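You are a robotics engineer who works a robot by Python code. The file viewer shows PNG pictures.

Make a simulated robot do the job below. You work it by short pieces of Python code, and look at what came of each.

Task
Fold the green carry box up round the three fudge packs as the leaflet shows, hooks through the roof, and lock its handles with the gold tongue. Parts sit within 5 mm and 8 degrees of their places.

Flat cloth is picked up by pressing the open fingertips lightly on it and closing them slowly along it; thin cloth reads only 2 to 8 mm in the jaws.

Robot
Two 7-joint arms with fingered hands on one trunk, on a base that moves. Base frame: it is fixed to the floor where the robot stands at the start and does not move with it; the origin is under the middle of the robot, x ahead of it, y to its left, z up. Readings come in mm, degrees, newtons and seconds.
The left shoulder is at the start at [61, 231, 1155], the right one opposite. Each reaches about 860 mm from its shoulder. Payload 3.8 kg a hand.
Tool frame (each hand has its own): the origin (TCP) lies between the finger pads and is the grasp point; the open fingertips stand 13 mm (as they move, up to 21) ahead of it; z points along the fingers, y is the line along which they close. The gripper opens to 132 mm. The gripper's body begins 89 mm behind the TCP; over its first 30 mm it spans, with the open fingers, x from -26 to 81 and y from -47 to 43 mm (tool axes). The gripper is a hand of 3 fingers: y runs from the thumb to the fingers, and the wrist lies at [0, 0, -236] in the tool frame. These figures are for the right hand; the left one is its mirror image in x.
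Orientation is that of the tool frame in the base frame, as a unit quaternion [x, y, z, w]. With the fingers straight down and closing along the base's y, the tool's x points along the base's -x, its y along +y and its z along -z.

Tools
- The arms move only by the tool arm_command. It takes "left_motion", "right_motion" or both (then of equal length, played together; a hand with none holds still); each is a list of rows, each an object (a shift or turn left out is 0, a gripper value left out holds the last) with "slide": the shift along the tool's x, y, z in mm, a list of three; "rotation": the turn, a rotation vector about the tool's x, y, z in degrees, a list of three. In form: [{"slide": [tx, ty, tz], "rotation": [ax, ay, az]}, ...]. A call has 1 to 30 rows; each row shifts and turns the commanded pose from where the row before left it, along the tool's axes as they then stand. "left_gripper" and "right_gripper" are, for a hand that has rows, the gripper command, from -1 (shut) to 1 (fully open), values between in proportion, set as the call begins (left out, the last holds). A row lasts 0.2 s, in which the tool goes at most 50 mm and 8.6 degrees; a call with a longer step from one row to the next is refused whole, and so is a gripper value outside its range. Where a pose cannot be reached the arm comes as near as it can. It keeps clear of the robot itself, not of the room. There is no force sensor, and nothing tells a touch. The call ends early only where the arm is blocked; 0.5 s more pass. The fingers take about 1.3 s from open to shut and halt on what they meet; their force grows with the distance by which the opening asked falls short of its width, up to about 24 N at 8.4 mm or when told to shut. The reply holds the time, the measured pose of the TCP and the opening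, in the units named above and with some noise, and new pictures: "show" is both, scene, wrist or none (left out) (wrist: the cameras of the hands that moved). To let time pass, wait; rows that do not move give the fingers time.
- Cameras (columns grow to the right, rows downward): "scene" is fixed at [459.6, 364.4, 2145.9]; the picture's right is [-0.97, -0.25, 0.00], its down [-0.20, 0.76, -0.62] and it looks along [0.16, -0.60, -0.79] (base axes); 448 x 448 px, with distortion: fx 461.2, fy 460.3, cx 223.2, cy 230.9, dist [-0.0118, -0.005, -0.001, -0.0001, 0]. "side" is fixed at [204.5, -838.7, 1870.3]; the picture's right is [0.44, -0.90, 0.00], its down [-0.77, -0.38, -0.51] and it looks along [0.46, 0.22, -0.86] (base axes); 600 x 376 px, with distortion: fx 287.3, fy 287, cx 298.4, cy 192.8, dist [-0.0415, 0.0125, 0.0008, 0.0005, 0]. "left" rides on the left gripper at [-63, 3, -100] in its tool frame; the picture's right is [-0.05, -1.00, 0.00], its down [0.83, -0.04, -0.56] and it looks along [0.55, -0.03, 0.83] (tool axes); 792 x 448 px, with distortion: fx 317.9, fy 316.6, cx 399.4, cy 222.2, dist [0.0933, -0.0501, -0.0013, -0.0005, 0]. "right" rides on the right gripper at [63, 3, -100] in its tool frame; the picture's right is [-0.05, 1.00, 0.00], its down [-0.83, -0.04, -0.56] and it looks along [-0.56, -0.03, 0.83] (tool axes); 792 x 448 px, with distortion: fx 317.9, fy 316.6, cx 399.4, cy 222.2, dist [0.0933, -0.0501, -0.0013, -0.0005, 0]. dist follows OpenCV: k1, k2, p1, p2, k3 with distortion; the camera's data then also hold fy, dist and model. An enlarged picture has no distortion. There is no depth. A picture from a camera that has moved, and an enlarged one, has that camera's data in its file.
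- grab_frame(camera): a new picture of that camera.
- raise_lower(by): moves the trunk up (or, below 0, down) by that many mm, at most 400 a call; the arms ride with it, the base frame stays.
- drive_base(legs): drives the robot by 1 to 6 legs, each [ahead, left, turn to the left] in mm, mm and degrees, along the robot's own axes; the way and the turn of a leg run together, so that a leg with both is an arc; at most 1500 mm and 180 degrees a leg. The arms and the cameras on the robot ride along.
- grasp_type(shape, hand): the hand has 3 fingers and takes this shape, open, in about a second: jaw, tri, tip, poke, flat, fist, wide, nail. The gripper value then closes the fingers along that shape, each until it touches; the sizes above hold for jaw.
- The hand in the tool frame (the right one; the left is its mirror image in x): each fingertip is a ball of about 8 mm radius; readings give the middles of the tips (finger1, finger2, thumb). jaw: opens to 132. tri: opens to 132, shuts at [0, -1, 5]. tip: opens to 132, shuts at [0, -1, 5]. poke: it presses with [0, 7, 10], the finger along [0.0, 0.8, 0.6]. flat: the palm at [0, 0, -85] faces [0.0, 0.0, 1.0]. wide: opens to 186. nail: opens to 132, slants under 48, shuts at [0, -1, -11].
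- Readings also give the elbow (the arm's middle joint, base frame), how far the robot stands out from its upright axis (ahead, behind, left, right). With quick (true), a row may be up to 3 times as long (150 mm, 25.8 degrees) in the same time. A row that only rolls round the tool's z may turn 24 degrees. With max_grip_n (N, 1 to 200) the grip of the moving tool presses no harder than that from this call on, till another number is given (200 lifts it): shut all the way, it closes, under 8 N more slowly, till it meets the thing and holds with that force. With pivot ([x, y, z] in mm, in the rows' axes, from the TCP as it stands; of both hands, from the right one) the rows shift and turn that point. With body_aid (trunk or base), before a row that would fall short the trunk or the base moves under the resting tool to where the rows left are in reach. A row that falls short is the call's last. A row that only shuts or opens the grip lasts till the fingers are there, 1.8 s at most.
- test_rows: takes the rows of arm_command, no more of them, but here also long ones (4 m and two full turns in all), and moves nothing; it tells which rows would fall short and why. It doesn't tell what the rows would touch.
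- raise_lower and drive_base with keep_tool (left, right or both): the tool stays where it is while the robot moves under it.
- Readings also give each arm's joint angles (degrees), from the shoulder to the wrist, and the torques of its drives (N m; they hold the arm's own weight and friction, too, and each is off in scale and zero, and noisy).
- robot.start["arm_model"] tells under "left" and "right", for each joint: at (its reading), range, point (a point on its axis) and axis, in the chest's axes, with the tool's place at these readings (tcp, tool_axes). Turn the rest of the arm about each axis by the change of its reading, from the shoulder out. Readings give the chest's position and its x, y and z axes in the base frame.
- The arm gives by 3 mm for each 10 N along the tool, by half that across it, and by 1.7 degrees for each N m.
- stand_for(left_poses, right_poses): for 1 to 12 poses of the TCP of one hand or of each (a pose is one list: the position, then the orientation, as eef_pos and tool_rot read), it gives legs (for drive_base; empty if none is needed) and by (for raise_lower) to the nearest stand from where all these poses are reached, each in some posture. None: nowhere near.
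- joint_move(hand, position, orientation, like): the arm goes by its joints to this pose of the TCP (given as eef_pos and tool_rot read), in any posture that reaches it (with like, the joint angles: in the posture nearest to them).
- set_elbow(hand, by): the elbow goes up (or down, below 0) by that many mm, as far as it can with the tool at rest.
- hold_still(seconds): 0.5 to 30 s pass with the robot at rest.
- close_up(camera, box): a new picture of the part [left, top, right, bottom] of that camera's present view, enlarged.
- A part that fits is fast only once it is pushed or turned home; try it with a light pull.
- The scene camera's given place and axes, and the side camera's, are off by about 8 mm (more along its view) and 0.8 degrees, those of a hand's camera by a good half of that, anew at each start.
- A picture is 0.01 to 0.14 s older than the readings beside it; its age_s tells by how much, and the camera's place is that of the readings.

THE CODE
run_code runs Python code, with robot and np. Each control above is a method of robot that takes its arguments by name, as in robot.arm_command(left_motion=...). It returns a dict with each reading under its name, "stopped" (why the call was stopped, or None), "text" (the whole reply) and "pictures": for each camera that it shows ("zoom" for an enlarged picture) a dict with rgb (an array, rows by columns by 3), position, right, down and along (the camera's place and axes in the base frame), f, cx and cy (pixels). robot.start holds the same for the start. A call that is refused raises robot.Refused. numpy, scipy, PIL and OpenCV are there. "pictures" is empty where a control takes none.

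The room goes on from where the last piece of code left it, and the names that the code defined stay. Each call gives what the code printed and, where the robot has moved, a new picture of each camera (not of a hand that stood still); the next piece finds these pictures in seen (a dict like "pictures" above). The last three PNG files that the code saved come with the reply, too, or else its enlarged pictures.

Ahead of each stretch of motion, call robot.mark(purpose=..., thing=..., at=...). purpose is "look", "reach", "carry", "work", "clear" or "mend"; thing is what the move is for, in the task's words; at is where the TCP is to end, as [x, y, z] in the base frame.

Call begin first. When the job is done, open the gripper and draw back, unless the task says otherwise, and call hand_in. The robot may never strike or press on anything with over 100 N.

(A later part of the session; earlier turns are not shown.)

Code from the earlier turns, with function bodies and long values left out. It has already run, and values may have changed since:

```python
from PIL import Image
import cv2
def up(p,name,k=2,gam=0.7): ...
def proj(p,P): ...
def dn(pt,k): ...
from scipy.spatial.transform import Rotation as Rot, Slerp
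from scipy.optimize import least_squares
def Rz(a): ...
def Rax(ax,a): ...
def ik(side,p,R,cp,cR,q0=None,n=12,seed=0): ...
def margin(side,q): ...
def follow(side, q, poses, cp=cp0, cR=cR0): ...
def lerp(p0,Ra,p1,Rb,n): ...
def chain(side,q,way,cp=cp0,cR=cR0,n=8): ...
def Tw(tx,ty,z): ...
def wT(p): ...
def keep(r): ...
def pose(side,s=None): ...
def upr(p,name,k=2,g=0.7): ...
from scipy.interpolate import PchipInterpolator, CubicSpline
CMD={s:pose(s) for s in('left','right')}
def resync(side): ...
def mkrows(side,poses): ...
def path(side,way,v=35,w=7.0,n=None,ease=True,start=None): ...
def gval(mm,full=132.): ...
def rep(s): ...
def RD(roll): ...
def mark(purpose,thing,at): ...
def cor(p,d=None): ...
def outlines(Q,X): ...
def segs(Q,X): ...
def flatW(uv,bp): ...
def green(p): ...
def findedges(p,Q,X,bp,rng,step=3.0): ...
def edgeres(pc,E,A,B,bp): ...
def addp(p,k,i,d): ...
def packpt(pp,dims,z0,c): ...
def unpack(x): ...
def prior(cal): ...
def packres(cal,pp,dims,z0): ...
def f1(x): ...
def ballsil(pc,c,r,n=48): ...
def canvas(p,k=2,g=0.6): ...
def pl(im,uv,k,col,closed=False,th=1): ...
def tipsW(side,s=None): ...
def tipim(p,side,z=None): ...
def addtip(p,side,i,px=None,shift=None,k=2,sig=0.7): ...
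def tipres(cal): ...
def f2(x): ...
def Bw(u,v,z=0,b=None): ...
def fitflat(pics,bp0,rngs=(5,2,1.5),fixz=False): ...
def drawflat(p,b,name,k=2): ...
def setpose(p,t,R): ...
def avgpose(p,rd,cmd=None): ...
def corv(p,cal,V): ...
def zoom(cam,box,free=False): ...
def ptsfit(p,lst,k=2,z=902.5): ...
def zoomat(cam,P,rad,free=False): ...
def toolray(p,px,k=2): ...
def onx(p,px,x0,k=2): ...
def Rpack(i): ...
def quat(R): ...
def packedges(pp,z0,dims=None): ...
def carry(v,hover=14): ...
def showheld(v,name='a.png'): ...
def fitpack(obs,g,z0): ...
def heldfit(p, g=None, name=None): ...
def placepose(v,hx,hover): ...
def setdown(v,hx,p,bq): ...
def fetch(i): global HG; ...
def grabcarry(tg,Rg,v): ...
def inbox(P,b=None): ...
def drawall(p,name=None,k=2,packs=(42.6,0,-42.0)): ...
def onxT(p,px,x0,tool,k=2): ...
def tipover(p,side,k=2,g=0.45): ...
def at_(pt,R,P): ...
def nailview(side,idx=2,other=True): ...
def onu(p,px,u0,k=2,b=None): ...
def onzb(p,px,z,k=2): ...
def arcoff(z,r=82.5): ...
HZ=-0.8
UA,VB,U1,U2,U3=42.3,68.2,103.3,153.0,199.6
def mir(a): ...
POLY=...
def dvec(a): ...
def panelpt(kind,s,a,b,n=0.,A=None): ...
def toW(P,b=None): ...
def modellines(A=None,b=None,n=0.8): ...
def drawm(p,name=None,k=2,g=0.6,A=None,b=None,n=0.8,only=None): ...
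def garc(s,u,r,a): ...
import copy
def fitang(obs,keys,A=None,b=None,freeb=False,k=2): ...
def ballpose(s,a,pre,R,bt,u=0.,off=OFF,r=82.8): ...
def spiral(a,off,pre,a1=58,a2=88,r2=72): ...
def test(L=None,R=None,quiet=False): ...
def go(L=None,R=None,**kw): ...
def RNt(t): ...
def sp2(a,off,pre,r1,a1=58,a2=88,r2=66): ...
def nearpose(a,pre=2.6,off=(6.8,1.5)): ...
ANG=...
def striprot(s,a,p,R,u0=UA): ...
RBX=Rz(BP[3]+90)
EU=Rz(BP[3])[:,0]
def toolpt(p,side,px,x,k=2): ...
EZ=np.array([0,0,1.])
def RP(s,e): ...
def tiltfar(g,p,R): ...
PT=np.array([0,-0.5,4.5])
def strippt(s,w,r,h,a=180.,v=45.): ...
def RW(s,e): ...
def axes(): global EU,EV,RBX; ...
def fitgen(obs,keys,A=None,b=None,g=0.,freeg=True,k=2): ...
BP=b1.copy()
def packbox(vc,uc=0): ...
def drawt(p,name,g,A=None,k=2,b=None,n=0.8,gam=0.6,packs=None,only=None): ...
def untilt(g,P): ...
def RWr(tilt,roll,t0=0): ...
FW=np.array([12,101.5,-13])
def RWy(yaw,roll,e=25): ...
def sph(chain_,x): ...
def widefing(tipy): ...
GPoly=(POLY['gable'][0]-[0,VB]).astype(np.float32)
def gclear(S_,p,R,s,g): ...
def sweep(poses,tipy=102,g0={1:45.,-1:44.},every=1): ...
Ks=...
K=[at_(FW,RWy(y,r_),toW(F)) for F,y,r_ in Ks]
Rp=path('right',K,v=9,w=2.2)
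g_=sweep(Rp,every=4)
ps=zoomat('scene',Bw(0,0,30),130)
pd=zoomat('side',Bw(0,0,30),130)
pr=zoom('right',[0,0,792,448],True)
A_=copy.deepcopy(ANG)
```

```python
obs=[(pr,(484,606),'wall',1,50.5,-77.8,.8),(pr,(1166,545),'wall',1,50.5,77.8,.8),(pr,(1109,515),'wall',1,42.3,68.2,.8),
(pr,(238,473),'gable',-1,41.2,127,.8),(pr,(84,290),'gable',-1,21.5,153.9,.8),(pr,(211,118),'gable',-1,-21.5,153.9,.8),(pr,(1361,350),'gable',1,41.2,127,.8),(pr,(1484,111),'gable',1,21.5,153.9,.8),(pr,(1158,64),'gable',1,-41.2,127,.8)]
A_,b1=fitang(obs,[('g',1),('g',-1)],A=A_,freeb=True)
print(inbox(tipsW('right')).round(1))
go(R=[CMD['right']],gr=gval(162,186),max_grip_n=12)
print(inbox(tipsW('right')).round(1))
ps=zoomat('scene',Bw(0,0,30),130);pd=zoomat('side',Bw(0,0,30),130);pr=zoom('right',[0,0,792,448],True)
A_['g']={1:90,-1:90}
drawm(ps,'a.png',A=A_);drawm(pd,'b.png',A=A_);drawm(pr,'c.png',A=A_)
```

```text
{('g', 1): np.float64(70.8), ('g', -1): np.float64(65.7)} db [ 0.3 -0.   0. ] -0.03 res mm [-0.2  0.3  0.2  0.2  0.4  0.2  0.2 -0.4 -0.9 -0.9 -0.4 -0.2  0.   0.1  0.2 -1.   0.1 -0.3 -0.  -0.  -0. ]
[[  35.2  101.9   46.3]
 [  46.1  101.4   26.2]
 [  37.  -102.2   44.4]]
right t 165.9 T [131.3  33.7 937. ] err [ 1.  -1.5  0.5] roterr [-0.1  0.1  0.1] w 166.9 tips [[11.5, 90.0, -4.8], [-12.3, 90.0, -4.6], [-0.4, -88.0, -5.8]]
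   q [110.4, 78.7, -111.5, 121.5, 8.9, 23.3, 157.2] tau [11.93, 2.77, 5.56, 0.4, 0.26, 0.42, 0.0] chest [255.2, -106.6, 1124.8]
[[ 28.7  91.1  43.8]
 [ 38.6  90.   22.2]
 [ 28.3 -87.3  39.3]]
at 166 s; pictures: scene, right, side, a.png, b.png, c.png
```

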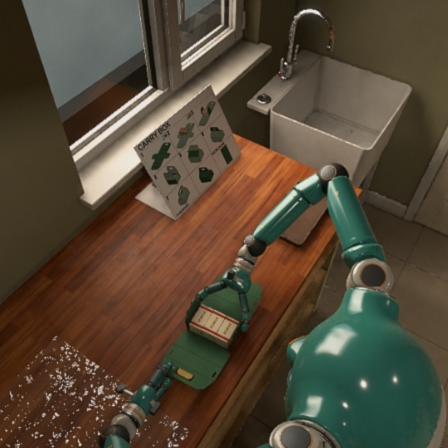

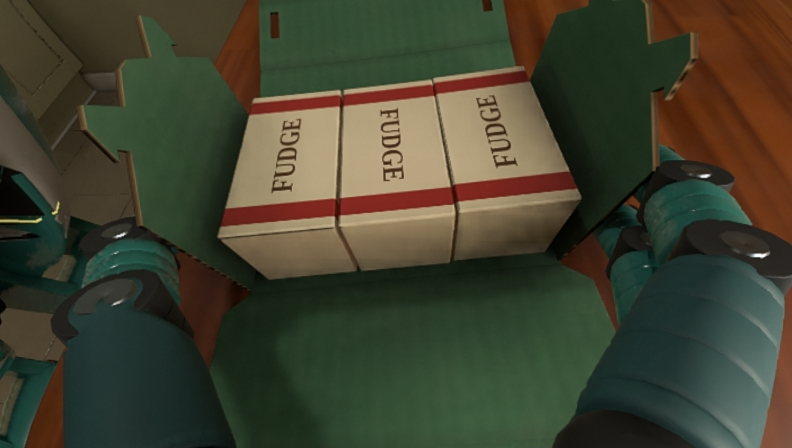

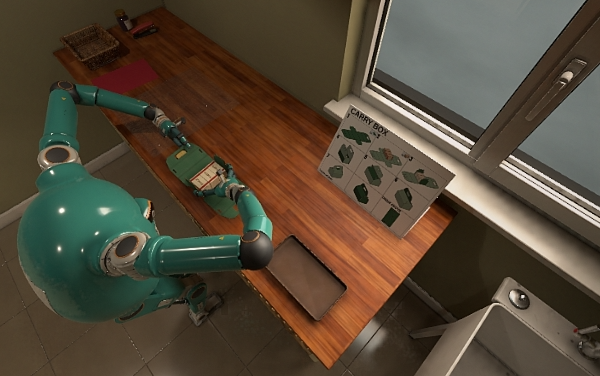

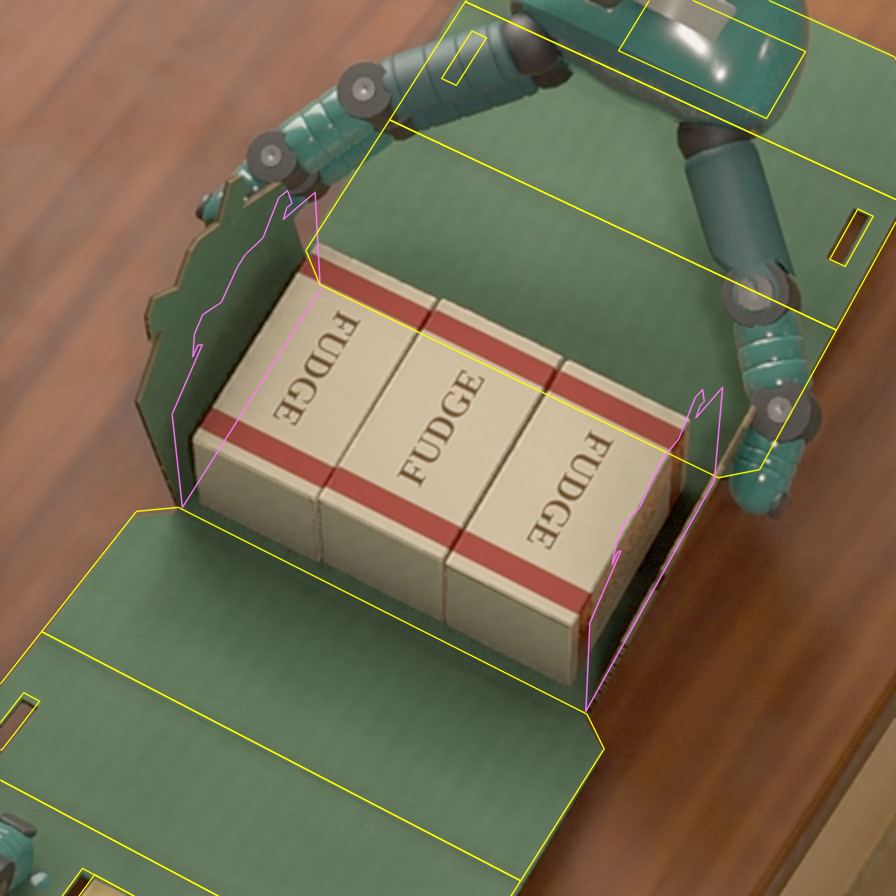

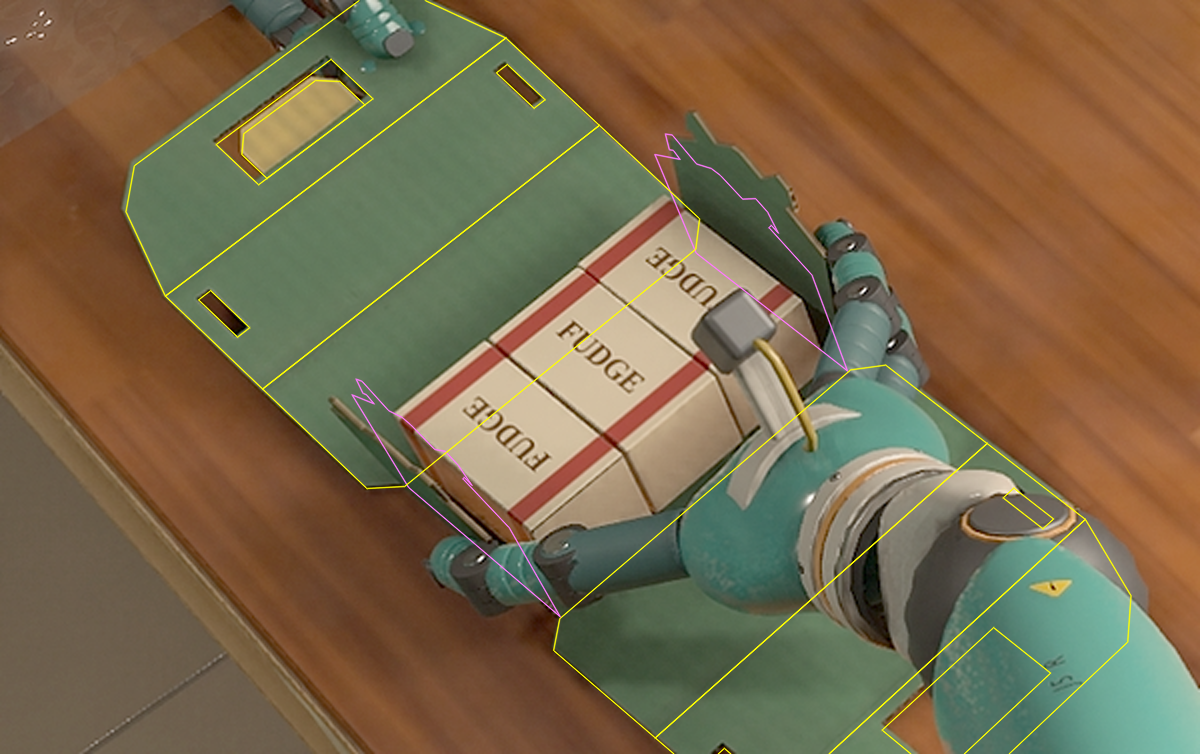

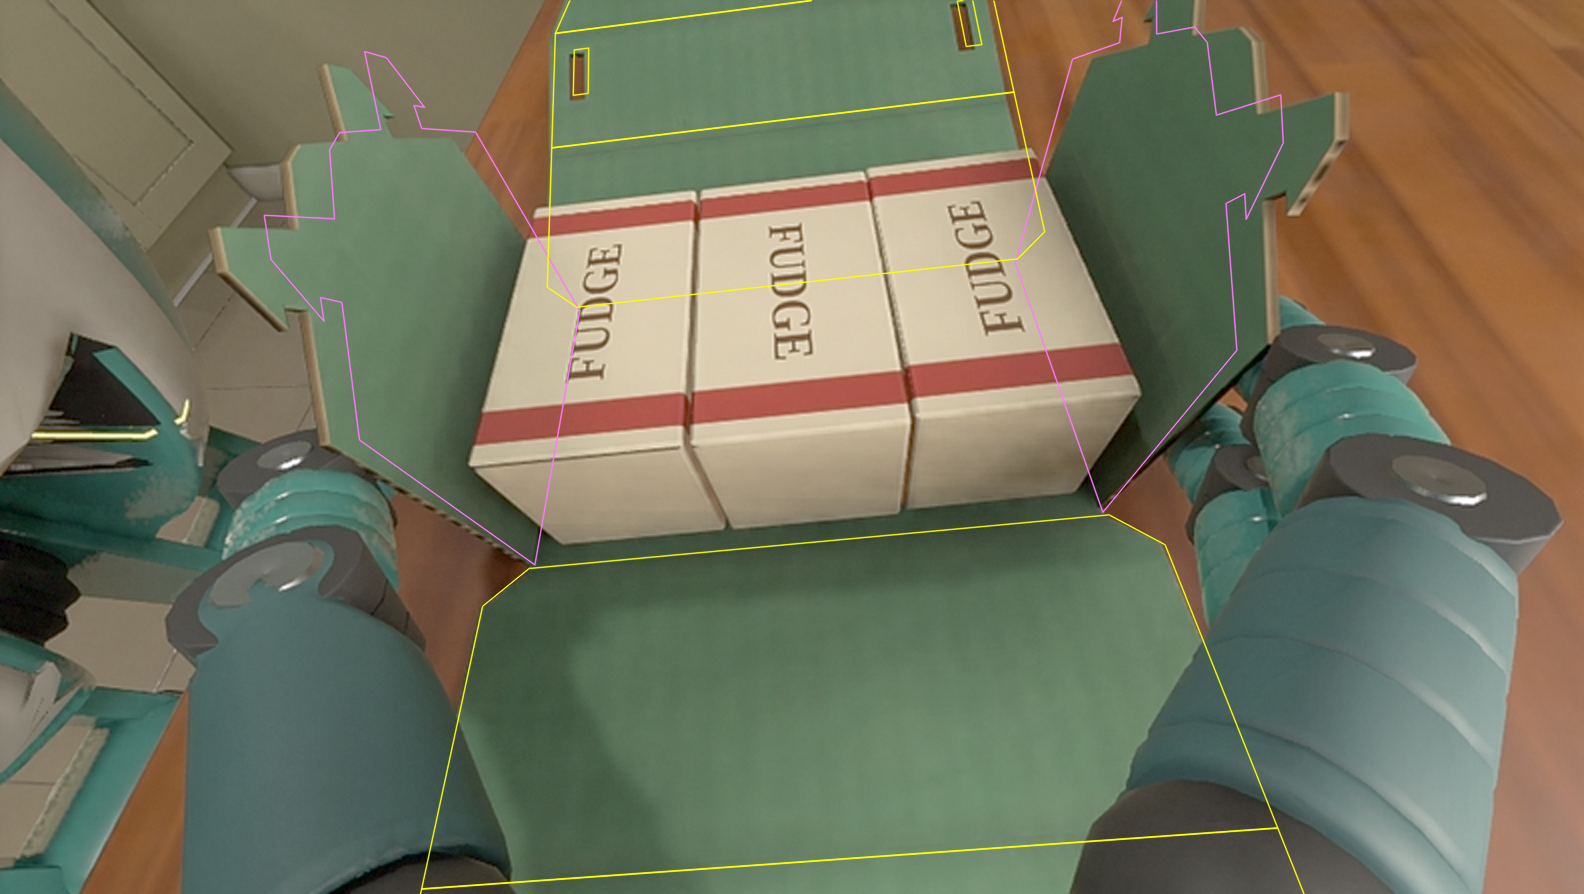

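```python
obs=[(pr,(483,606),'wall',1,50.5,-77.8,.8),(pr,(1163,546),'wall',1,50.5,77.8,.8),(pr,(1106,516),'wall',1,42.3,68.2,.8),
(pr,(329,443),'gable',-1,41.2,127,.8),(pr,(221,228),'gable',-1,21.5,153.9,.8),(pr,(327,64),'gable',-1,-21.5,153.9,.8),(pr,(1266,344),'gable',1,41.2,127,.8),(pr,(1336,93),'gable',1,21.5,153.9,.8),(pr,(1093,59),'gable',1,-41.2,127,.8)]
A_,b1=fitang(obs,[('g',1),('g',-1)],A=A_,freeb=True)
Rh=(CMD['right'][0]+EZ*5+EU*2,CMD['right'][1])
go(R=path('right',[Rh],n=2),gr=gval(149,186))
print(inbox(tipsW('right')).round(1))
ps=zoomat('scene',Bw(0,0,30),130);pd=zoomat('side',Bw(0,0,30),130);pr=zoom('right',[0,0,792,448],True)
A_['g']={1:90,-1:90}
drawm(ps,'a.png',A=A_);drawm(pd,'b.png',A=A_);drawm(pr,'c.png',A=A_)
```

```text
{('g', 1): np.float64(85.2), ('g', -1): np.float64(85.8)} db [ 0.3 -0.4  0. ] 0.09 res mm [-0.6  0.4  0.1 -0.2  0.4 -0.1  0.2  0.3 -0.5 -0.6  0.  -1.   0.3  0.6 -0.2 -0.3 -0.1 -0.4 -0.  -0.   0. ]
right t 167.9 T [132.4  31.9 941.1] err [ 2.  -1.3 -0.4] roterr [-0.   0.   0.1] w 149.7 tips [[11.8, 79.4, 1.1], [-12.0, 80.4, 0.4], [0.5, -80.0, 0.3]]
   q [111.5, 79.3, -112.0, 121.8, 8.7, 23.8, 157.9] tau [12.47, 2.02, 5.78, 0.44, 0.37, 0.48, 0.02] chest [255.2, -106.6, 1124.7]
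[[ 24.9  81.6  46.1]
 [ 35.6  81.5  24.8]
 [ 24.6 -78.1  41.3]]
at 168 s; pictures: scene, right, side, a.png, b.png, c.png
```

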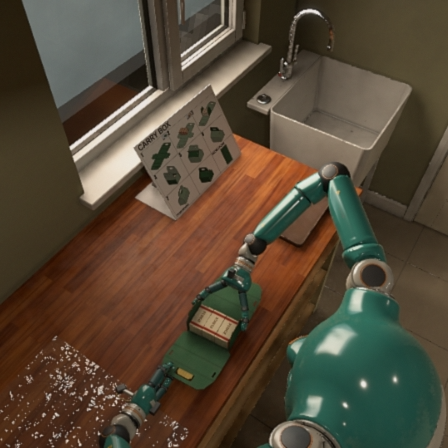

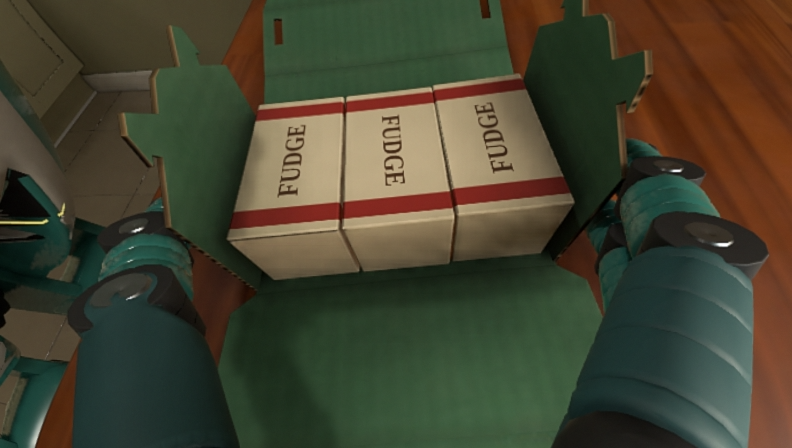

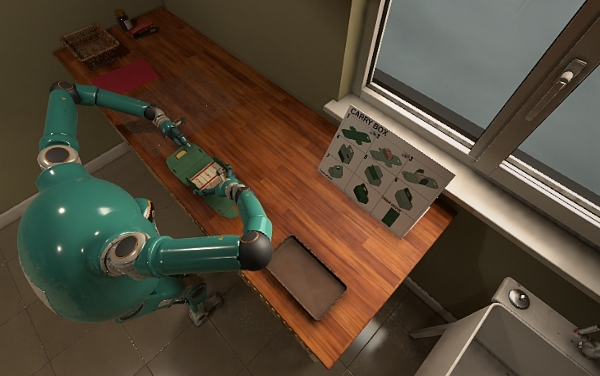

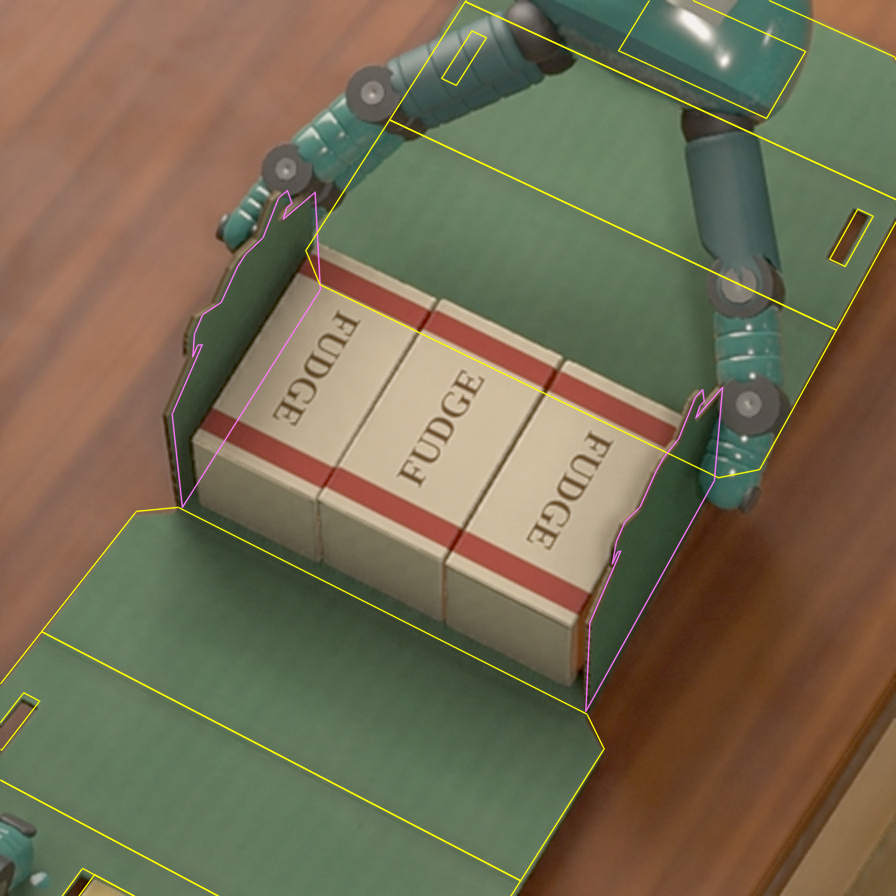

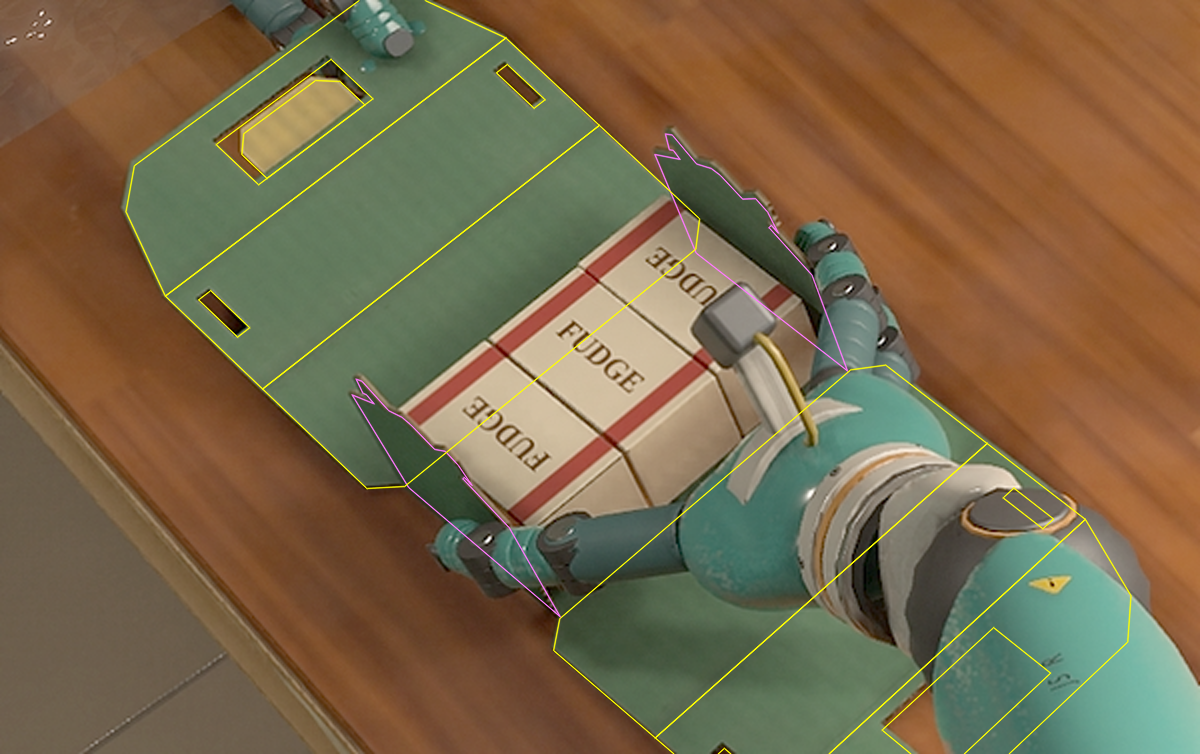

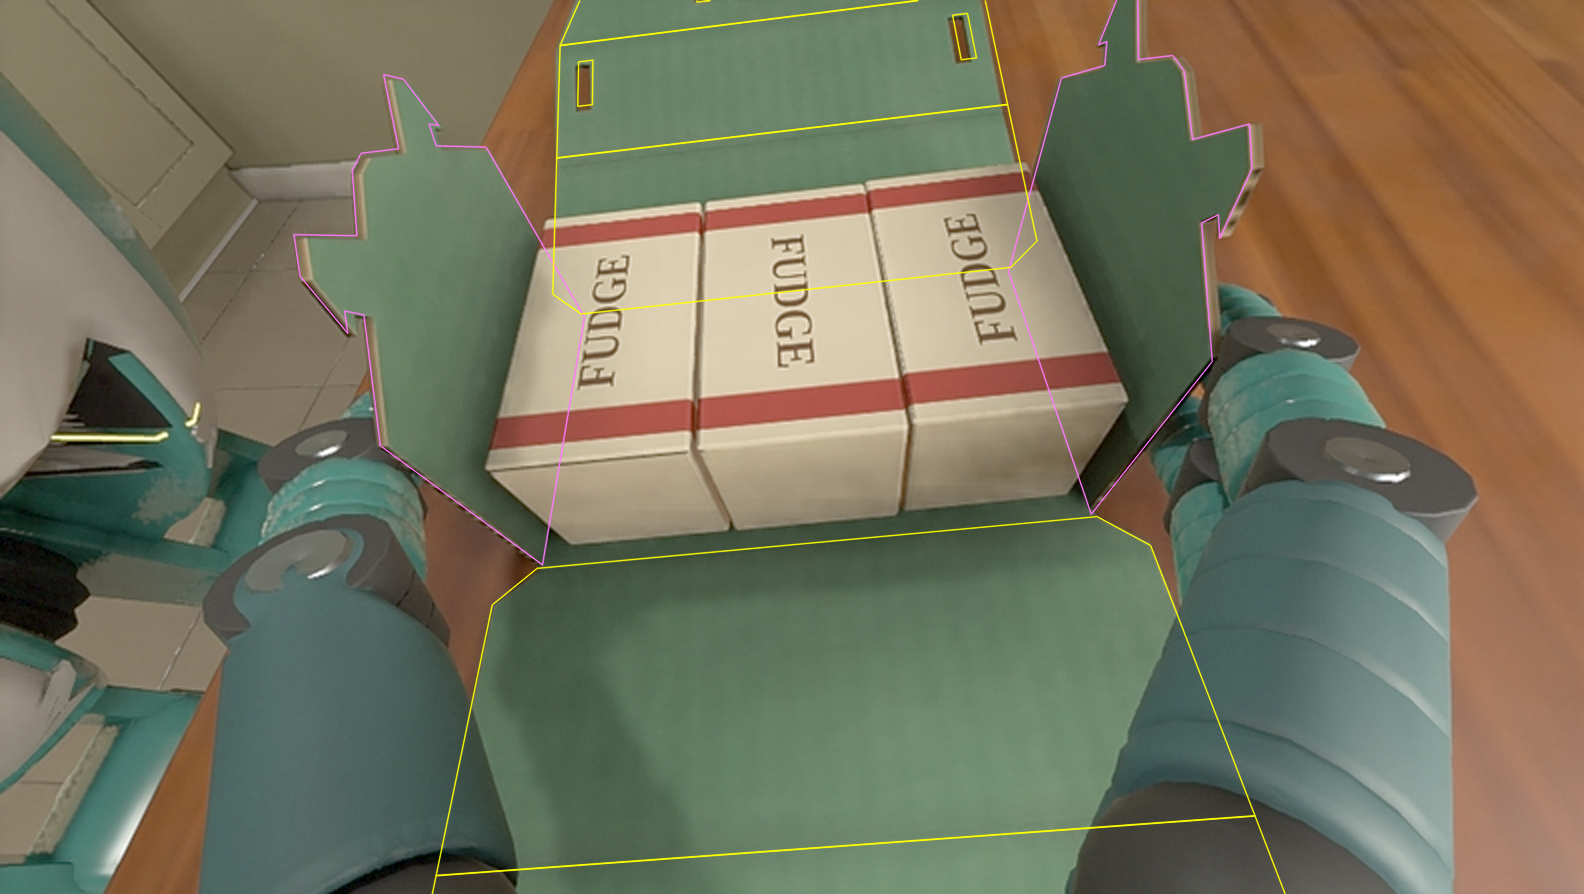

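```python
obs=[(pr,(492,606),'wall',1,50.5,-77.8,.8),(pr,(1149,546),'wall',1,50.5,77.8,.8),(pr,(1095,517),'wall',1,42.3,68.2,.8),
(pr,(387,445),'gable',-1,41.2,127,.8),(pr,(305,235),'gable',-1,21.5,153.9,.8),(pr,(391,74),'gable',-1,-21.5,153.9,.8),(pr,(1213,360),'gable',1,41.2,127,.8),(pr,(1251,124),'gable',1,21.5,153.9,.8),(pr,(1063,77),'gable',1,-41.2,127,.8)]
A_,b1=fitang(obs,[('g',1),('g',-1)],A=A_,freeb=True)
ANG['g']=dict(A_['g'])
print(inbox(CMD['left'][0]+CMD['left'][1]@PT),inbox(strippt(-1,16.3,16.3,16.3,176)),np.degrees(Rot.from_matrix(CMD['left'][1].T@RP(-1,15)).magnitude()))
def hpose(s,w,r,h,e=None,a=176.,v=45.,off=(0,0,0)):
    return at_(PT,RP(s,h if e is None else e),strippt(s,w,r,h,a,v)+RBX@np.array(off,float))
KA=np.array([(16.3,16.3,15),(33,41,38),(53,72,60),(71,100,77),(83,124,86)])
def foldrows(s,KA,n,**kw):
    d=np.r_[0,np.cumsum(np.abs(np.diff(KA[:,1])))];I=PchipInterpolator(d,KA)
    w=np.ones(n);w[0]=w[-1]=.35;w[1]=w[-2]=.75
    return [hpose(s,*I(x),**kw) for x in np.cumsum(w)/w.sum()*d[-1]]
Lp=foldrows(-1,KA,20)
mark('work','left wall and roof of the green carry box',Lp[-1][0])
go(L=Lp)
for k_,x in zip('wrh',KA[-1]): ANG[k_][-1]=float(x)
ps=zoomat('scene',Bw(-20,0,60),110);pd=zoomat('side',Bw(-20,0,60),110);pr=zoom('right',[0,0,792,448],True);p3=zoom('left',[0,0,792,448],True)
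drawm(ps,'a.png',n=-.8);drawm(p3,'b.png');drawm(pr,'c.png')
```

```text
{('g', 1): np.float64(89.6), ('g', -1): np.float64(91.3)} db [ 0.1 -0.2  0. ] 0.05 res mm [-0.3 -0.2  0.1 -0.1  0.2 -0.1 -0.1  0.1 -0.1 -0.2  0.2 -0.   0.1  0.2  0.2 -0.1 -0.3  0.2 -0.  -0.   0. ]
[-170.64   45.     36.71] [-170.63   45.     36.73] 3.386630964251635e-15
left t 172.4 T [ 169.9   87.  1035.3] err [-1.  -0.8  4.3] roterr [ 0.1 -0.2  0.4] w 0.2 tips [[-12.1, 5.3, 3.8], [11.6, 5.8, 4.7], [0.5, -8.0, 4.1]]
   q [151.5, 41.8, -116.2, 95.5, -43.5, 64.3, -26.3] tau [9.33, 3.14, 2.51, -2.68, 0.01, -0.49, 0.02] chest [253.2, -107.2, 1129.0]
at 172 s; pictures: scene, right, left, side, a.png, b.png, c.png
```

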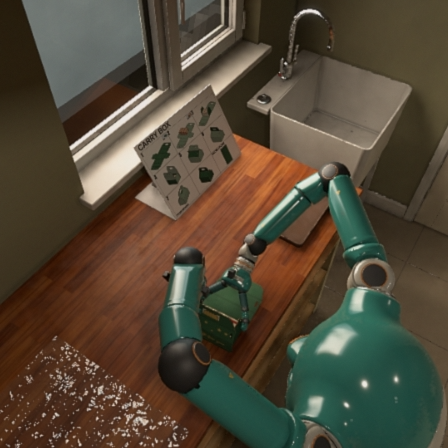

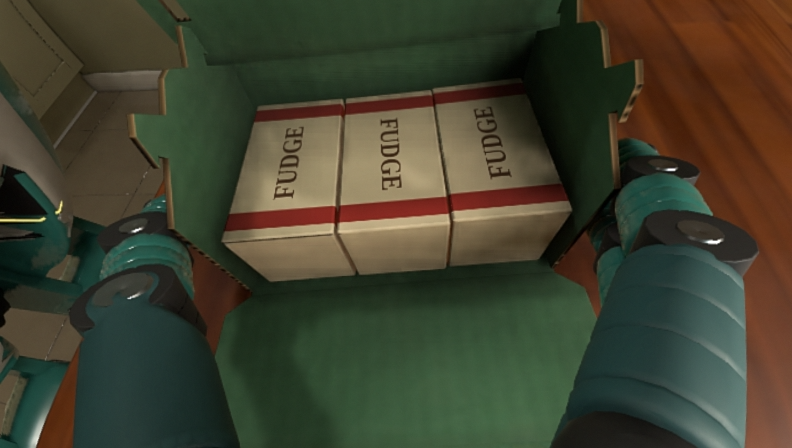

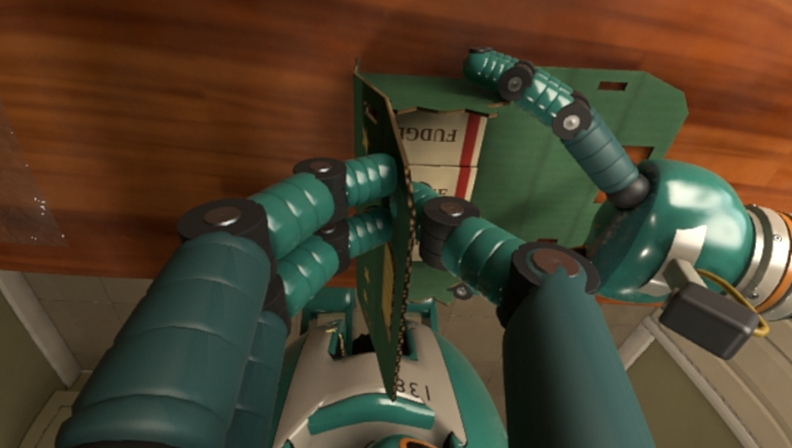

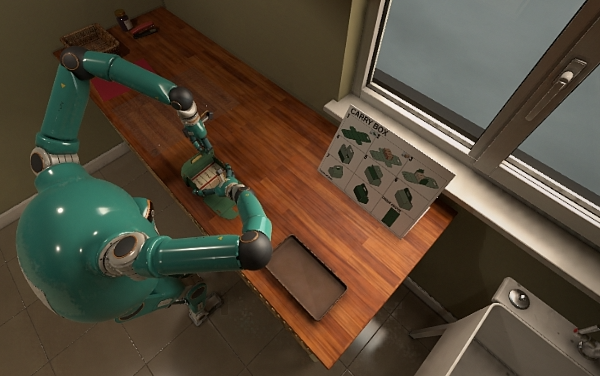

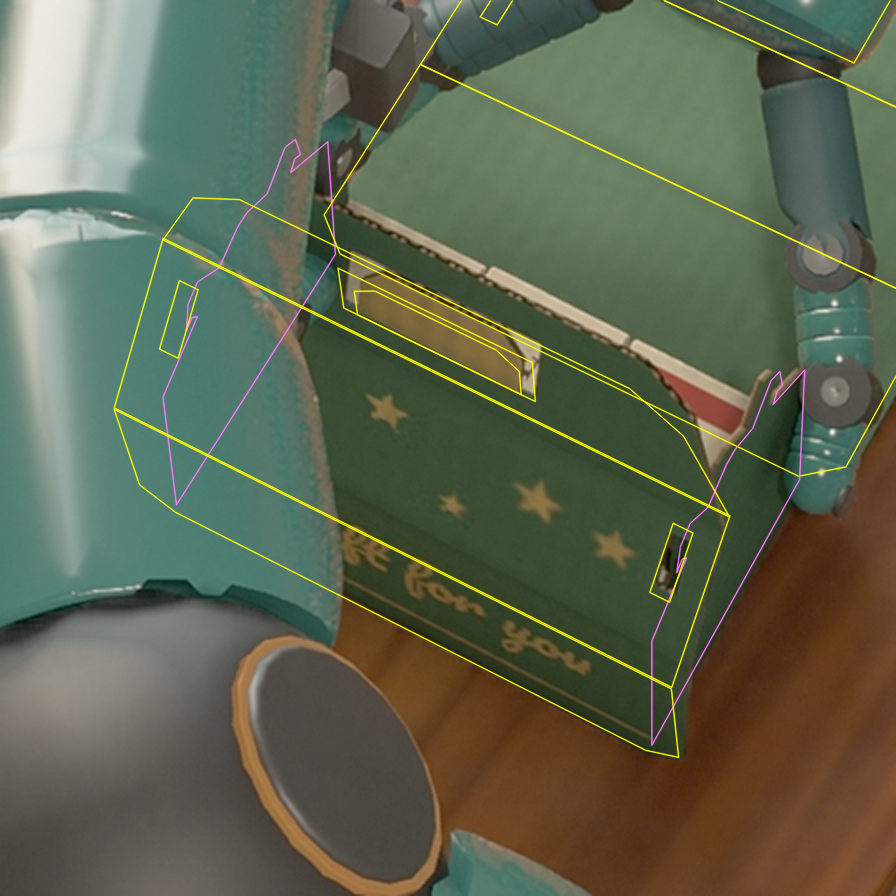

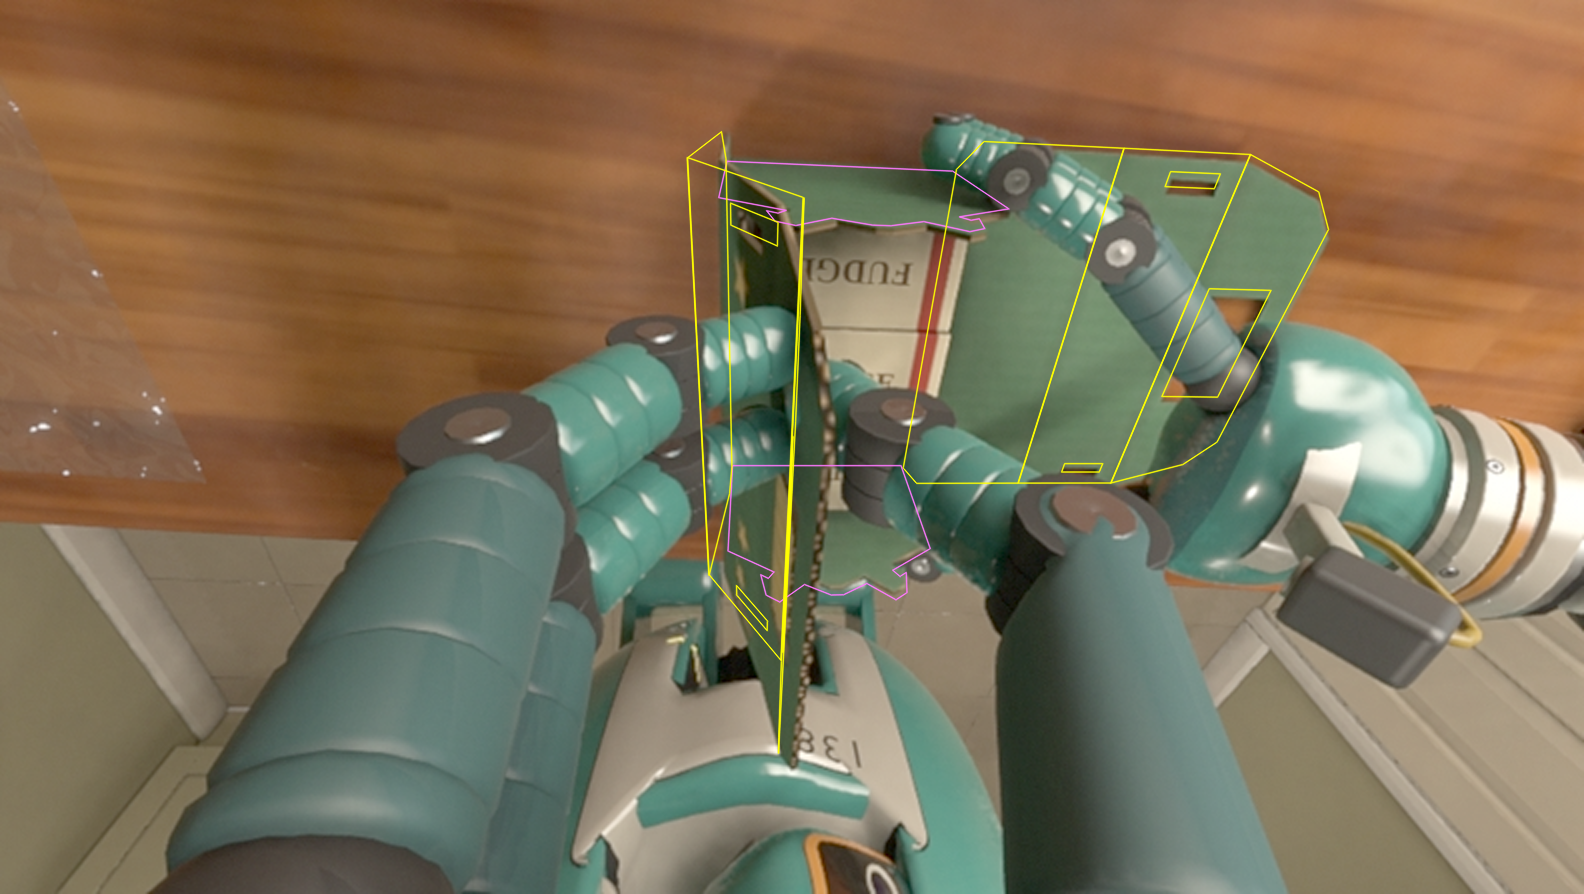

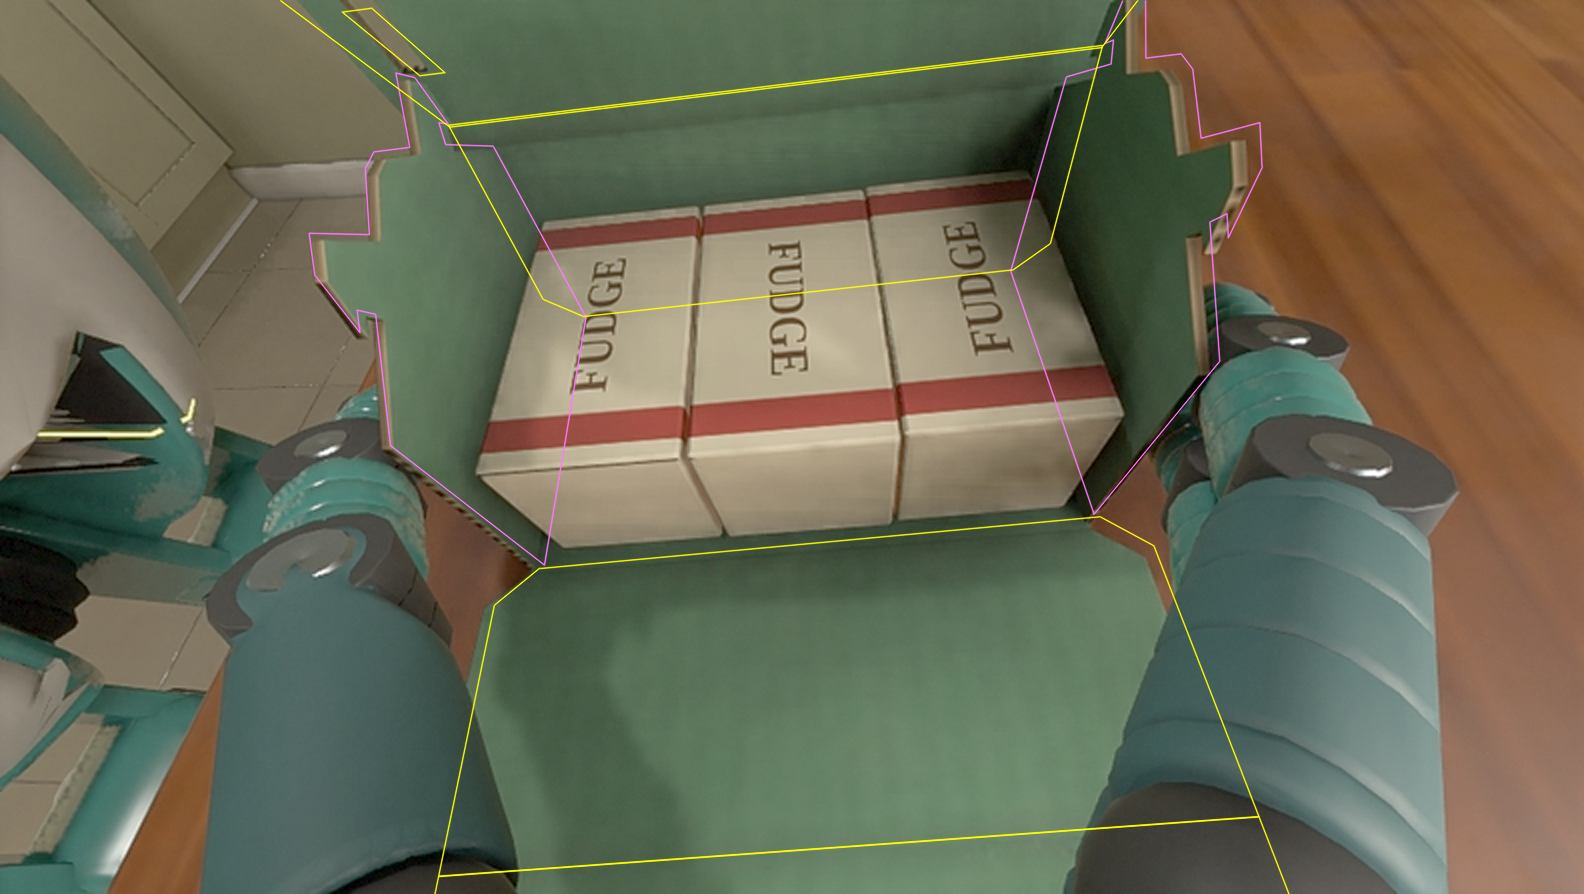

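```python
rep('left');print(inbox(tipsW('left')).round(1))
pd=zoomat('side',Bw(-10,0,60),100);pd2=zoomat('side',Bw(110,0,0),130);ps2=zoomat('scene',Bw(110,0,0),130)
b1=fitflat([pd2,ps2],BP,(4,2,1.5),True);print(inbox(b1[:3]).round(1),b1[3]-BP[3])
A_=copy.deepcopy(ANG);A_['w'][-1]=89;A_['r'][-1]=114;A_['h'][-1]=96
drawm(pd,'a.png',A=A_,b=b1);up(ps,'b.png',2,.5);up(pd,'c.png',2,.5)
```

```text
left t 172.4 T [ 169.9   87.  1035.3] err [-1.  -0.8  4.3] roterr [ 0.1 -0.2  0.4] w 0.2 tips [[-12.1, 5.3, 3.8], [11.6, 5.8, 4.7], [0.5, -8.0, 4.1]]
   q [151.5, 41.8, -116.2, 95.5, -43.5, 64.3, -26.3] tau [9.33, 3.14, 2.51, -2.68, 0.01, -0.49, 0.02] chest [253.2, -107.2, 1129.0]
[[-28.7  56.1 128.5]
 [-29.   32.4 127.5]
 [-15.3  43.5 129.1]]
fit [ 619.35 -229.42  902.7  -104.7 ] T [126.68  60.1  902.7 ] n [117, 81] rms 0.62
[-0.7 -1.5  0. ] -0.7721497364041028
at 172 s; pictures: a.png, b.png, c.png
```

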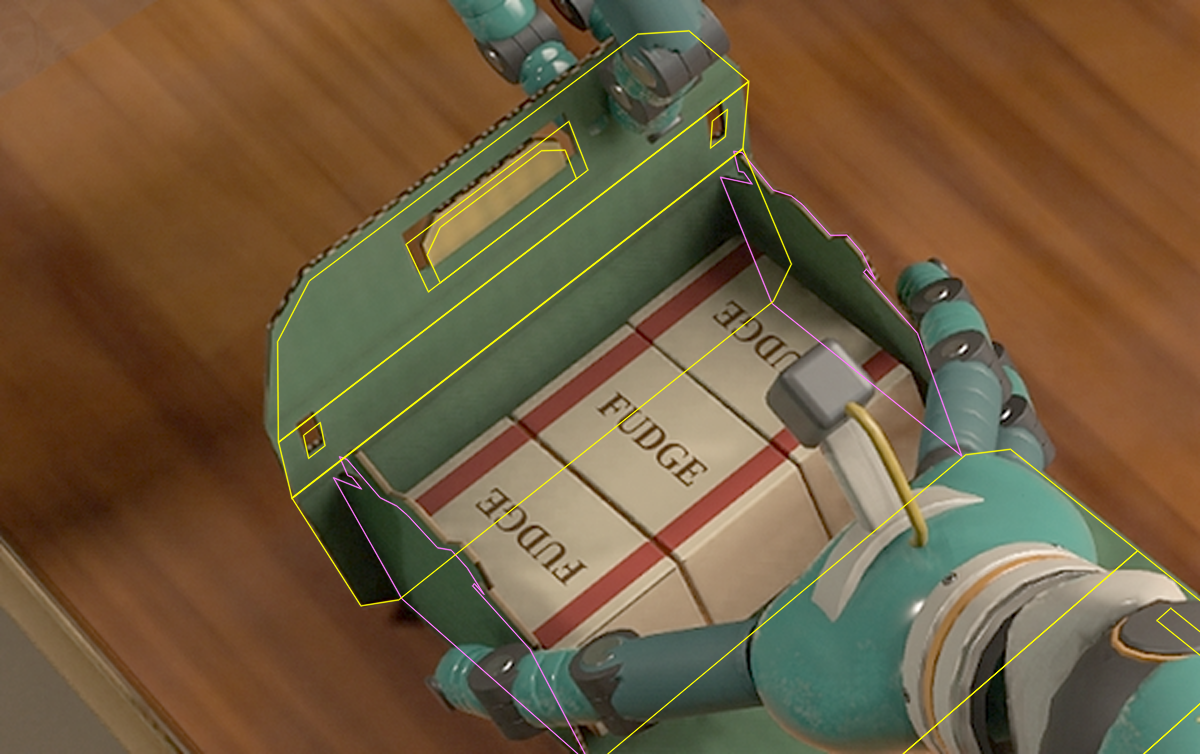

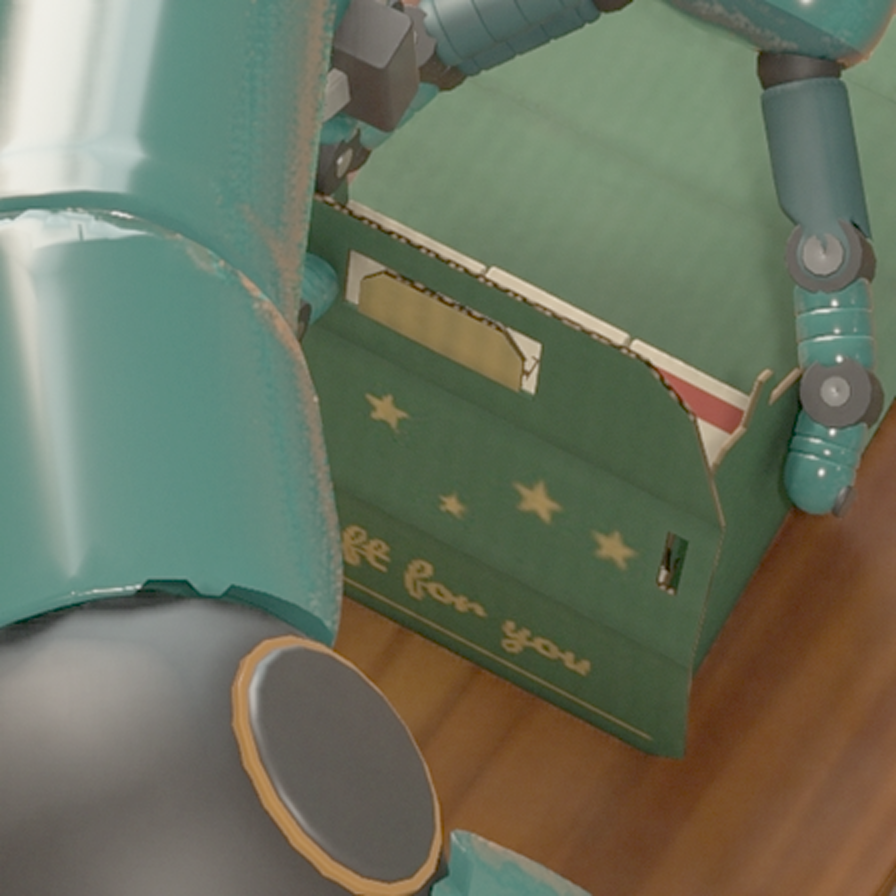

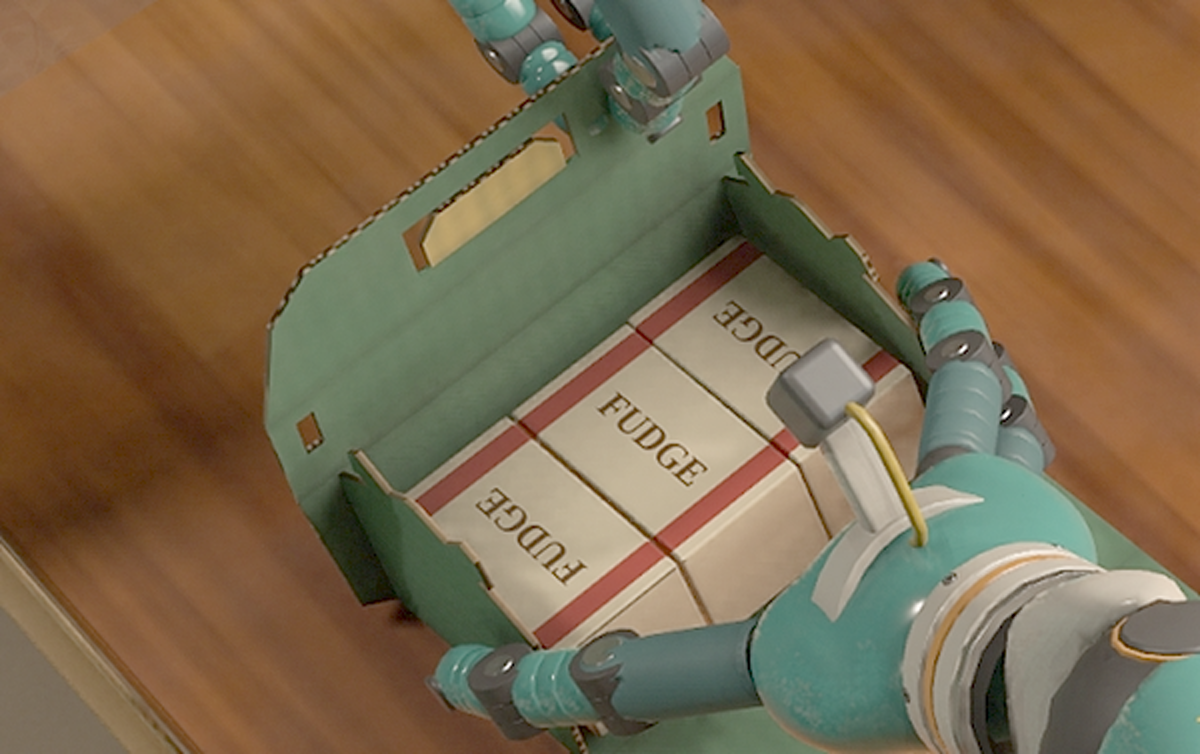

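```python
def bpt(Pb,b,tl):
    """box coords -> base; tl=(about u, about v, dz)"""
    return toW(np.asarray(Pb)@(Rax([1,0,0],tl[0])@Rax([0,1,0],tl[1])).T+[0,0,tl[2]],b)
def fit6(obs,keys,A=None,b=None,tl=(0,0,0),wt=0.05,k=2):
    A=copy.deepcopy(A or ANG);b0=(BP if b is None else b).copy();n=len(keys)
    def setx(x):
        for kk,v in zip(keys,x):
            if kk=='t': A['t']=float(v)
            elif kk[0]=='all':
                for q in 'wrh': A[q][kk[1]]=float(v)
            else: A[kk[0]][kk[1]]=float(v)
        bb=b0.copy();bb[[0,1,3]]+=x[n:n+3];return bb,x[n+3:]
    def f(x):
        bb,t=setx(x);r=[]
        for p,px,kind,s,a,b_,nn in obs:
            Pb=panelpt(kind,s,a,b_,nn,A)[0] if kind!='base' else np.array([a,b_,HZ+nn])
            P=bpt(Pb,bb,t);pc=cor(p);r.append((proj(pc,P)-dn(px,k))*((P-pc['position'])@pc['along'])/pc['f'])
        return np.r_[np.concatenate(r),x[n:n+3]*.02,x[n+3:]*wt]
    x0=[A['t'] if kk=='t' else A['w' if kk[0]=='all' else kk[0]][kk[1]] for kk in keys]+[0,0,0]+list(tl)
    s_=least_squares(f,np.array(x0,float),loss='soft_l1');bb,t=setx(s_.x)
    print({kk:round(float(v),1) for kk,v in zip(keys,s_.x)},'db',inbox(bb[:3],b0).round(1)[:2],(bb[3]-b0[3]).round(2),'tilt',t.round(2))
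    print('res',np.linalg.norm(s_.fun[:-6].reshape(-1,2),axis=1).round(1))
    return A,bb,t
def draw6(p,name,A,b,tl,k=2,n=0.8,gam=0.55,only=None):
    im=canvas(p,k,gam);pc=cor(p)
    for kind,s,P in modellines(A,b,n):
        if only and (kind,s) not in only: continue
        P=bpt(inbox(P,b),b,tl)
        if ((P-pc['position'])@pc['along']).min()>5: pl(im,proj(pc,P),k,(255,255,0) if kind!='gable' else (255,120,255),True)
    Image.fromarray(im).save(name)
obs=[(pd,(303,272),'handle',-1,199.6,-52,0),(pd,(270,325),'handle',-1,187.4,-65.9,0),(pd,(265,425),'roof',-1,153,-77.8,0),(pd,(298,502),'wall',-1,103.3,-77.8,0),(pd,(364,605),'wall',-1,50.5,-77.8,.8),
(pd,(738,66),'roof',-1,153,77.8,0),(pd,(297,424),'roof',-1,144.3,-70.7,.8),(pd,(312,412),'roof',-1,144.3,-65.4,.8),(pd,(324,441),'roof',-1,124.3,-65.4,.8),(pd,(706,111),'roof',-1,144.3,65.4,.8),(pd,(724,130),'roof',-1,124.3,70.7,.8),
(pd,(402,234),'handle',-1,187.5,-26.2,.8),(pd,(562,114),'handle',-1,187.5,26.2,.8),(pd,(358,451),'gable',-1,-21.5,153.9,0),(pd,(743,154),'gable',1,-21.5,153.9,0),
(pr,(485,608),'wall',1,50.5,-77.8,.8),(pr,(1147,559),'wall',1,50.5,77.8,.8),(pr,(1092,528),'wall',1,42.3,68.2,.8),(pr,(392,443),'gable',-1,41.2,127,.8),(pr,(319,233),'gable',-1,21.5,153.9,.8),(pr,(407,78),'gable',-1,-21.5,153.9,.8),
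(pr,(1198,372),'gable',1,41.2,127,.8),(pr,(1233,141),'gable',1,21.5,153.9,.8),(pr,(1056,90),'gable',1,-41.2,127,.8),
(ps,(685,757),'wall',-1,50.5,-77.8,-.8),(ps,(692,668),'wall',-1,103.3,-77.8,0),(ps,(723,525),'roof',-1,153,-77.8,0),(ps,(657,368),'handle',-1,199.6,-52,0),(ps,(694,418),'handle',-1,187.4,-65.9,0),(ps,(668,531),'roof',-1,144.3,-65.4,-.8),(ps,(676,594),'roof',-1,124.3,-70.7,-.8),(ps,(765,371),'gable',-1,21.5,153.9,0)]
A_,b1,t1=fit6(obs,[('g',1),('g',-1),('w',-1),('r',-1),('h',-1),('all',1)],A_)
draw6(pd,'a.png',A_,b1,t1);draw6(p3,'b.png',A_,b1,t1);draw6(pr,'c.png',A_,b1,t1)
```

```text
{('g', 1): 91.2, ('g', -1): 93.4, ('w', -1): 89.4, ('r', -1): 106.8, ('h', -1): 99.4, ('all', 1): -4.2} db [ 1.3 -1.6] -0.82 tilt [-0.16 -0.23 -0.28]
res [0.3 1.3 0.4 0.8 1.4 0.6 0.6 0.1 0.4 0.4 1.2 0.7 0.5 1.5 1.6 0.2 0.5 0.3 0.5 0.1 0.9 0.6 0.5 1.  0.6 1.5 0.4 3.7 0.6 0.5 0.4 1.4]
at 172 s; pictures: a.png, b.png, c.png
```

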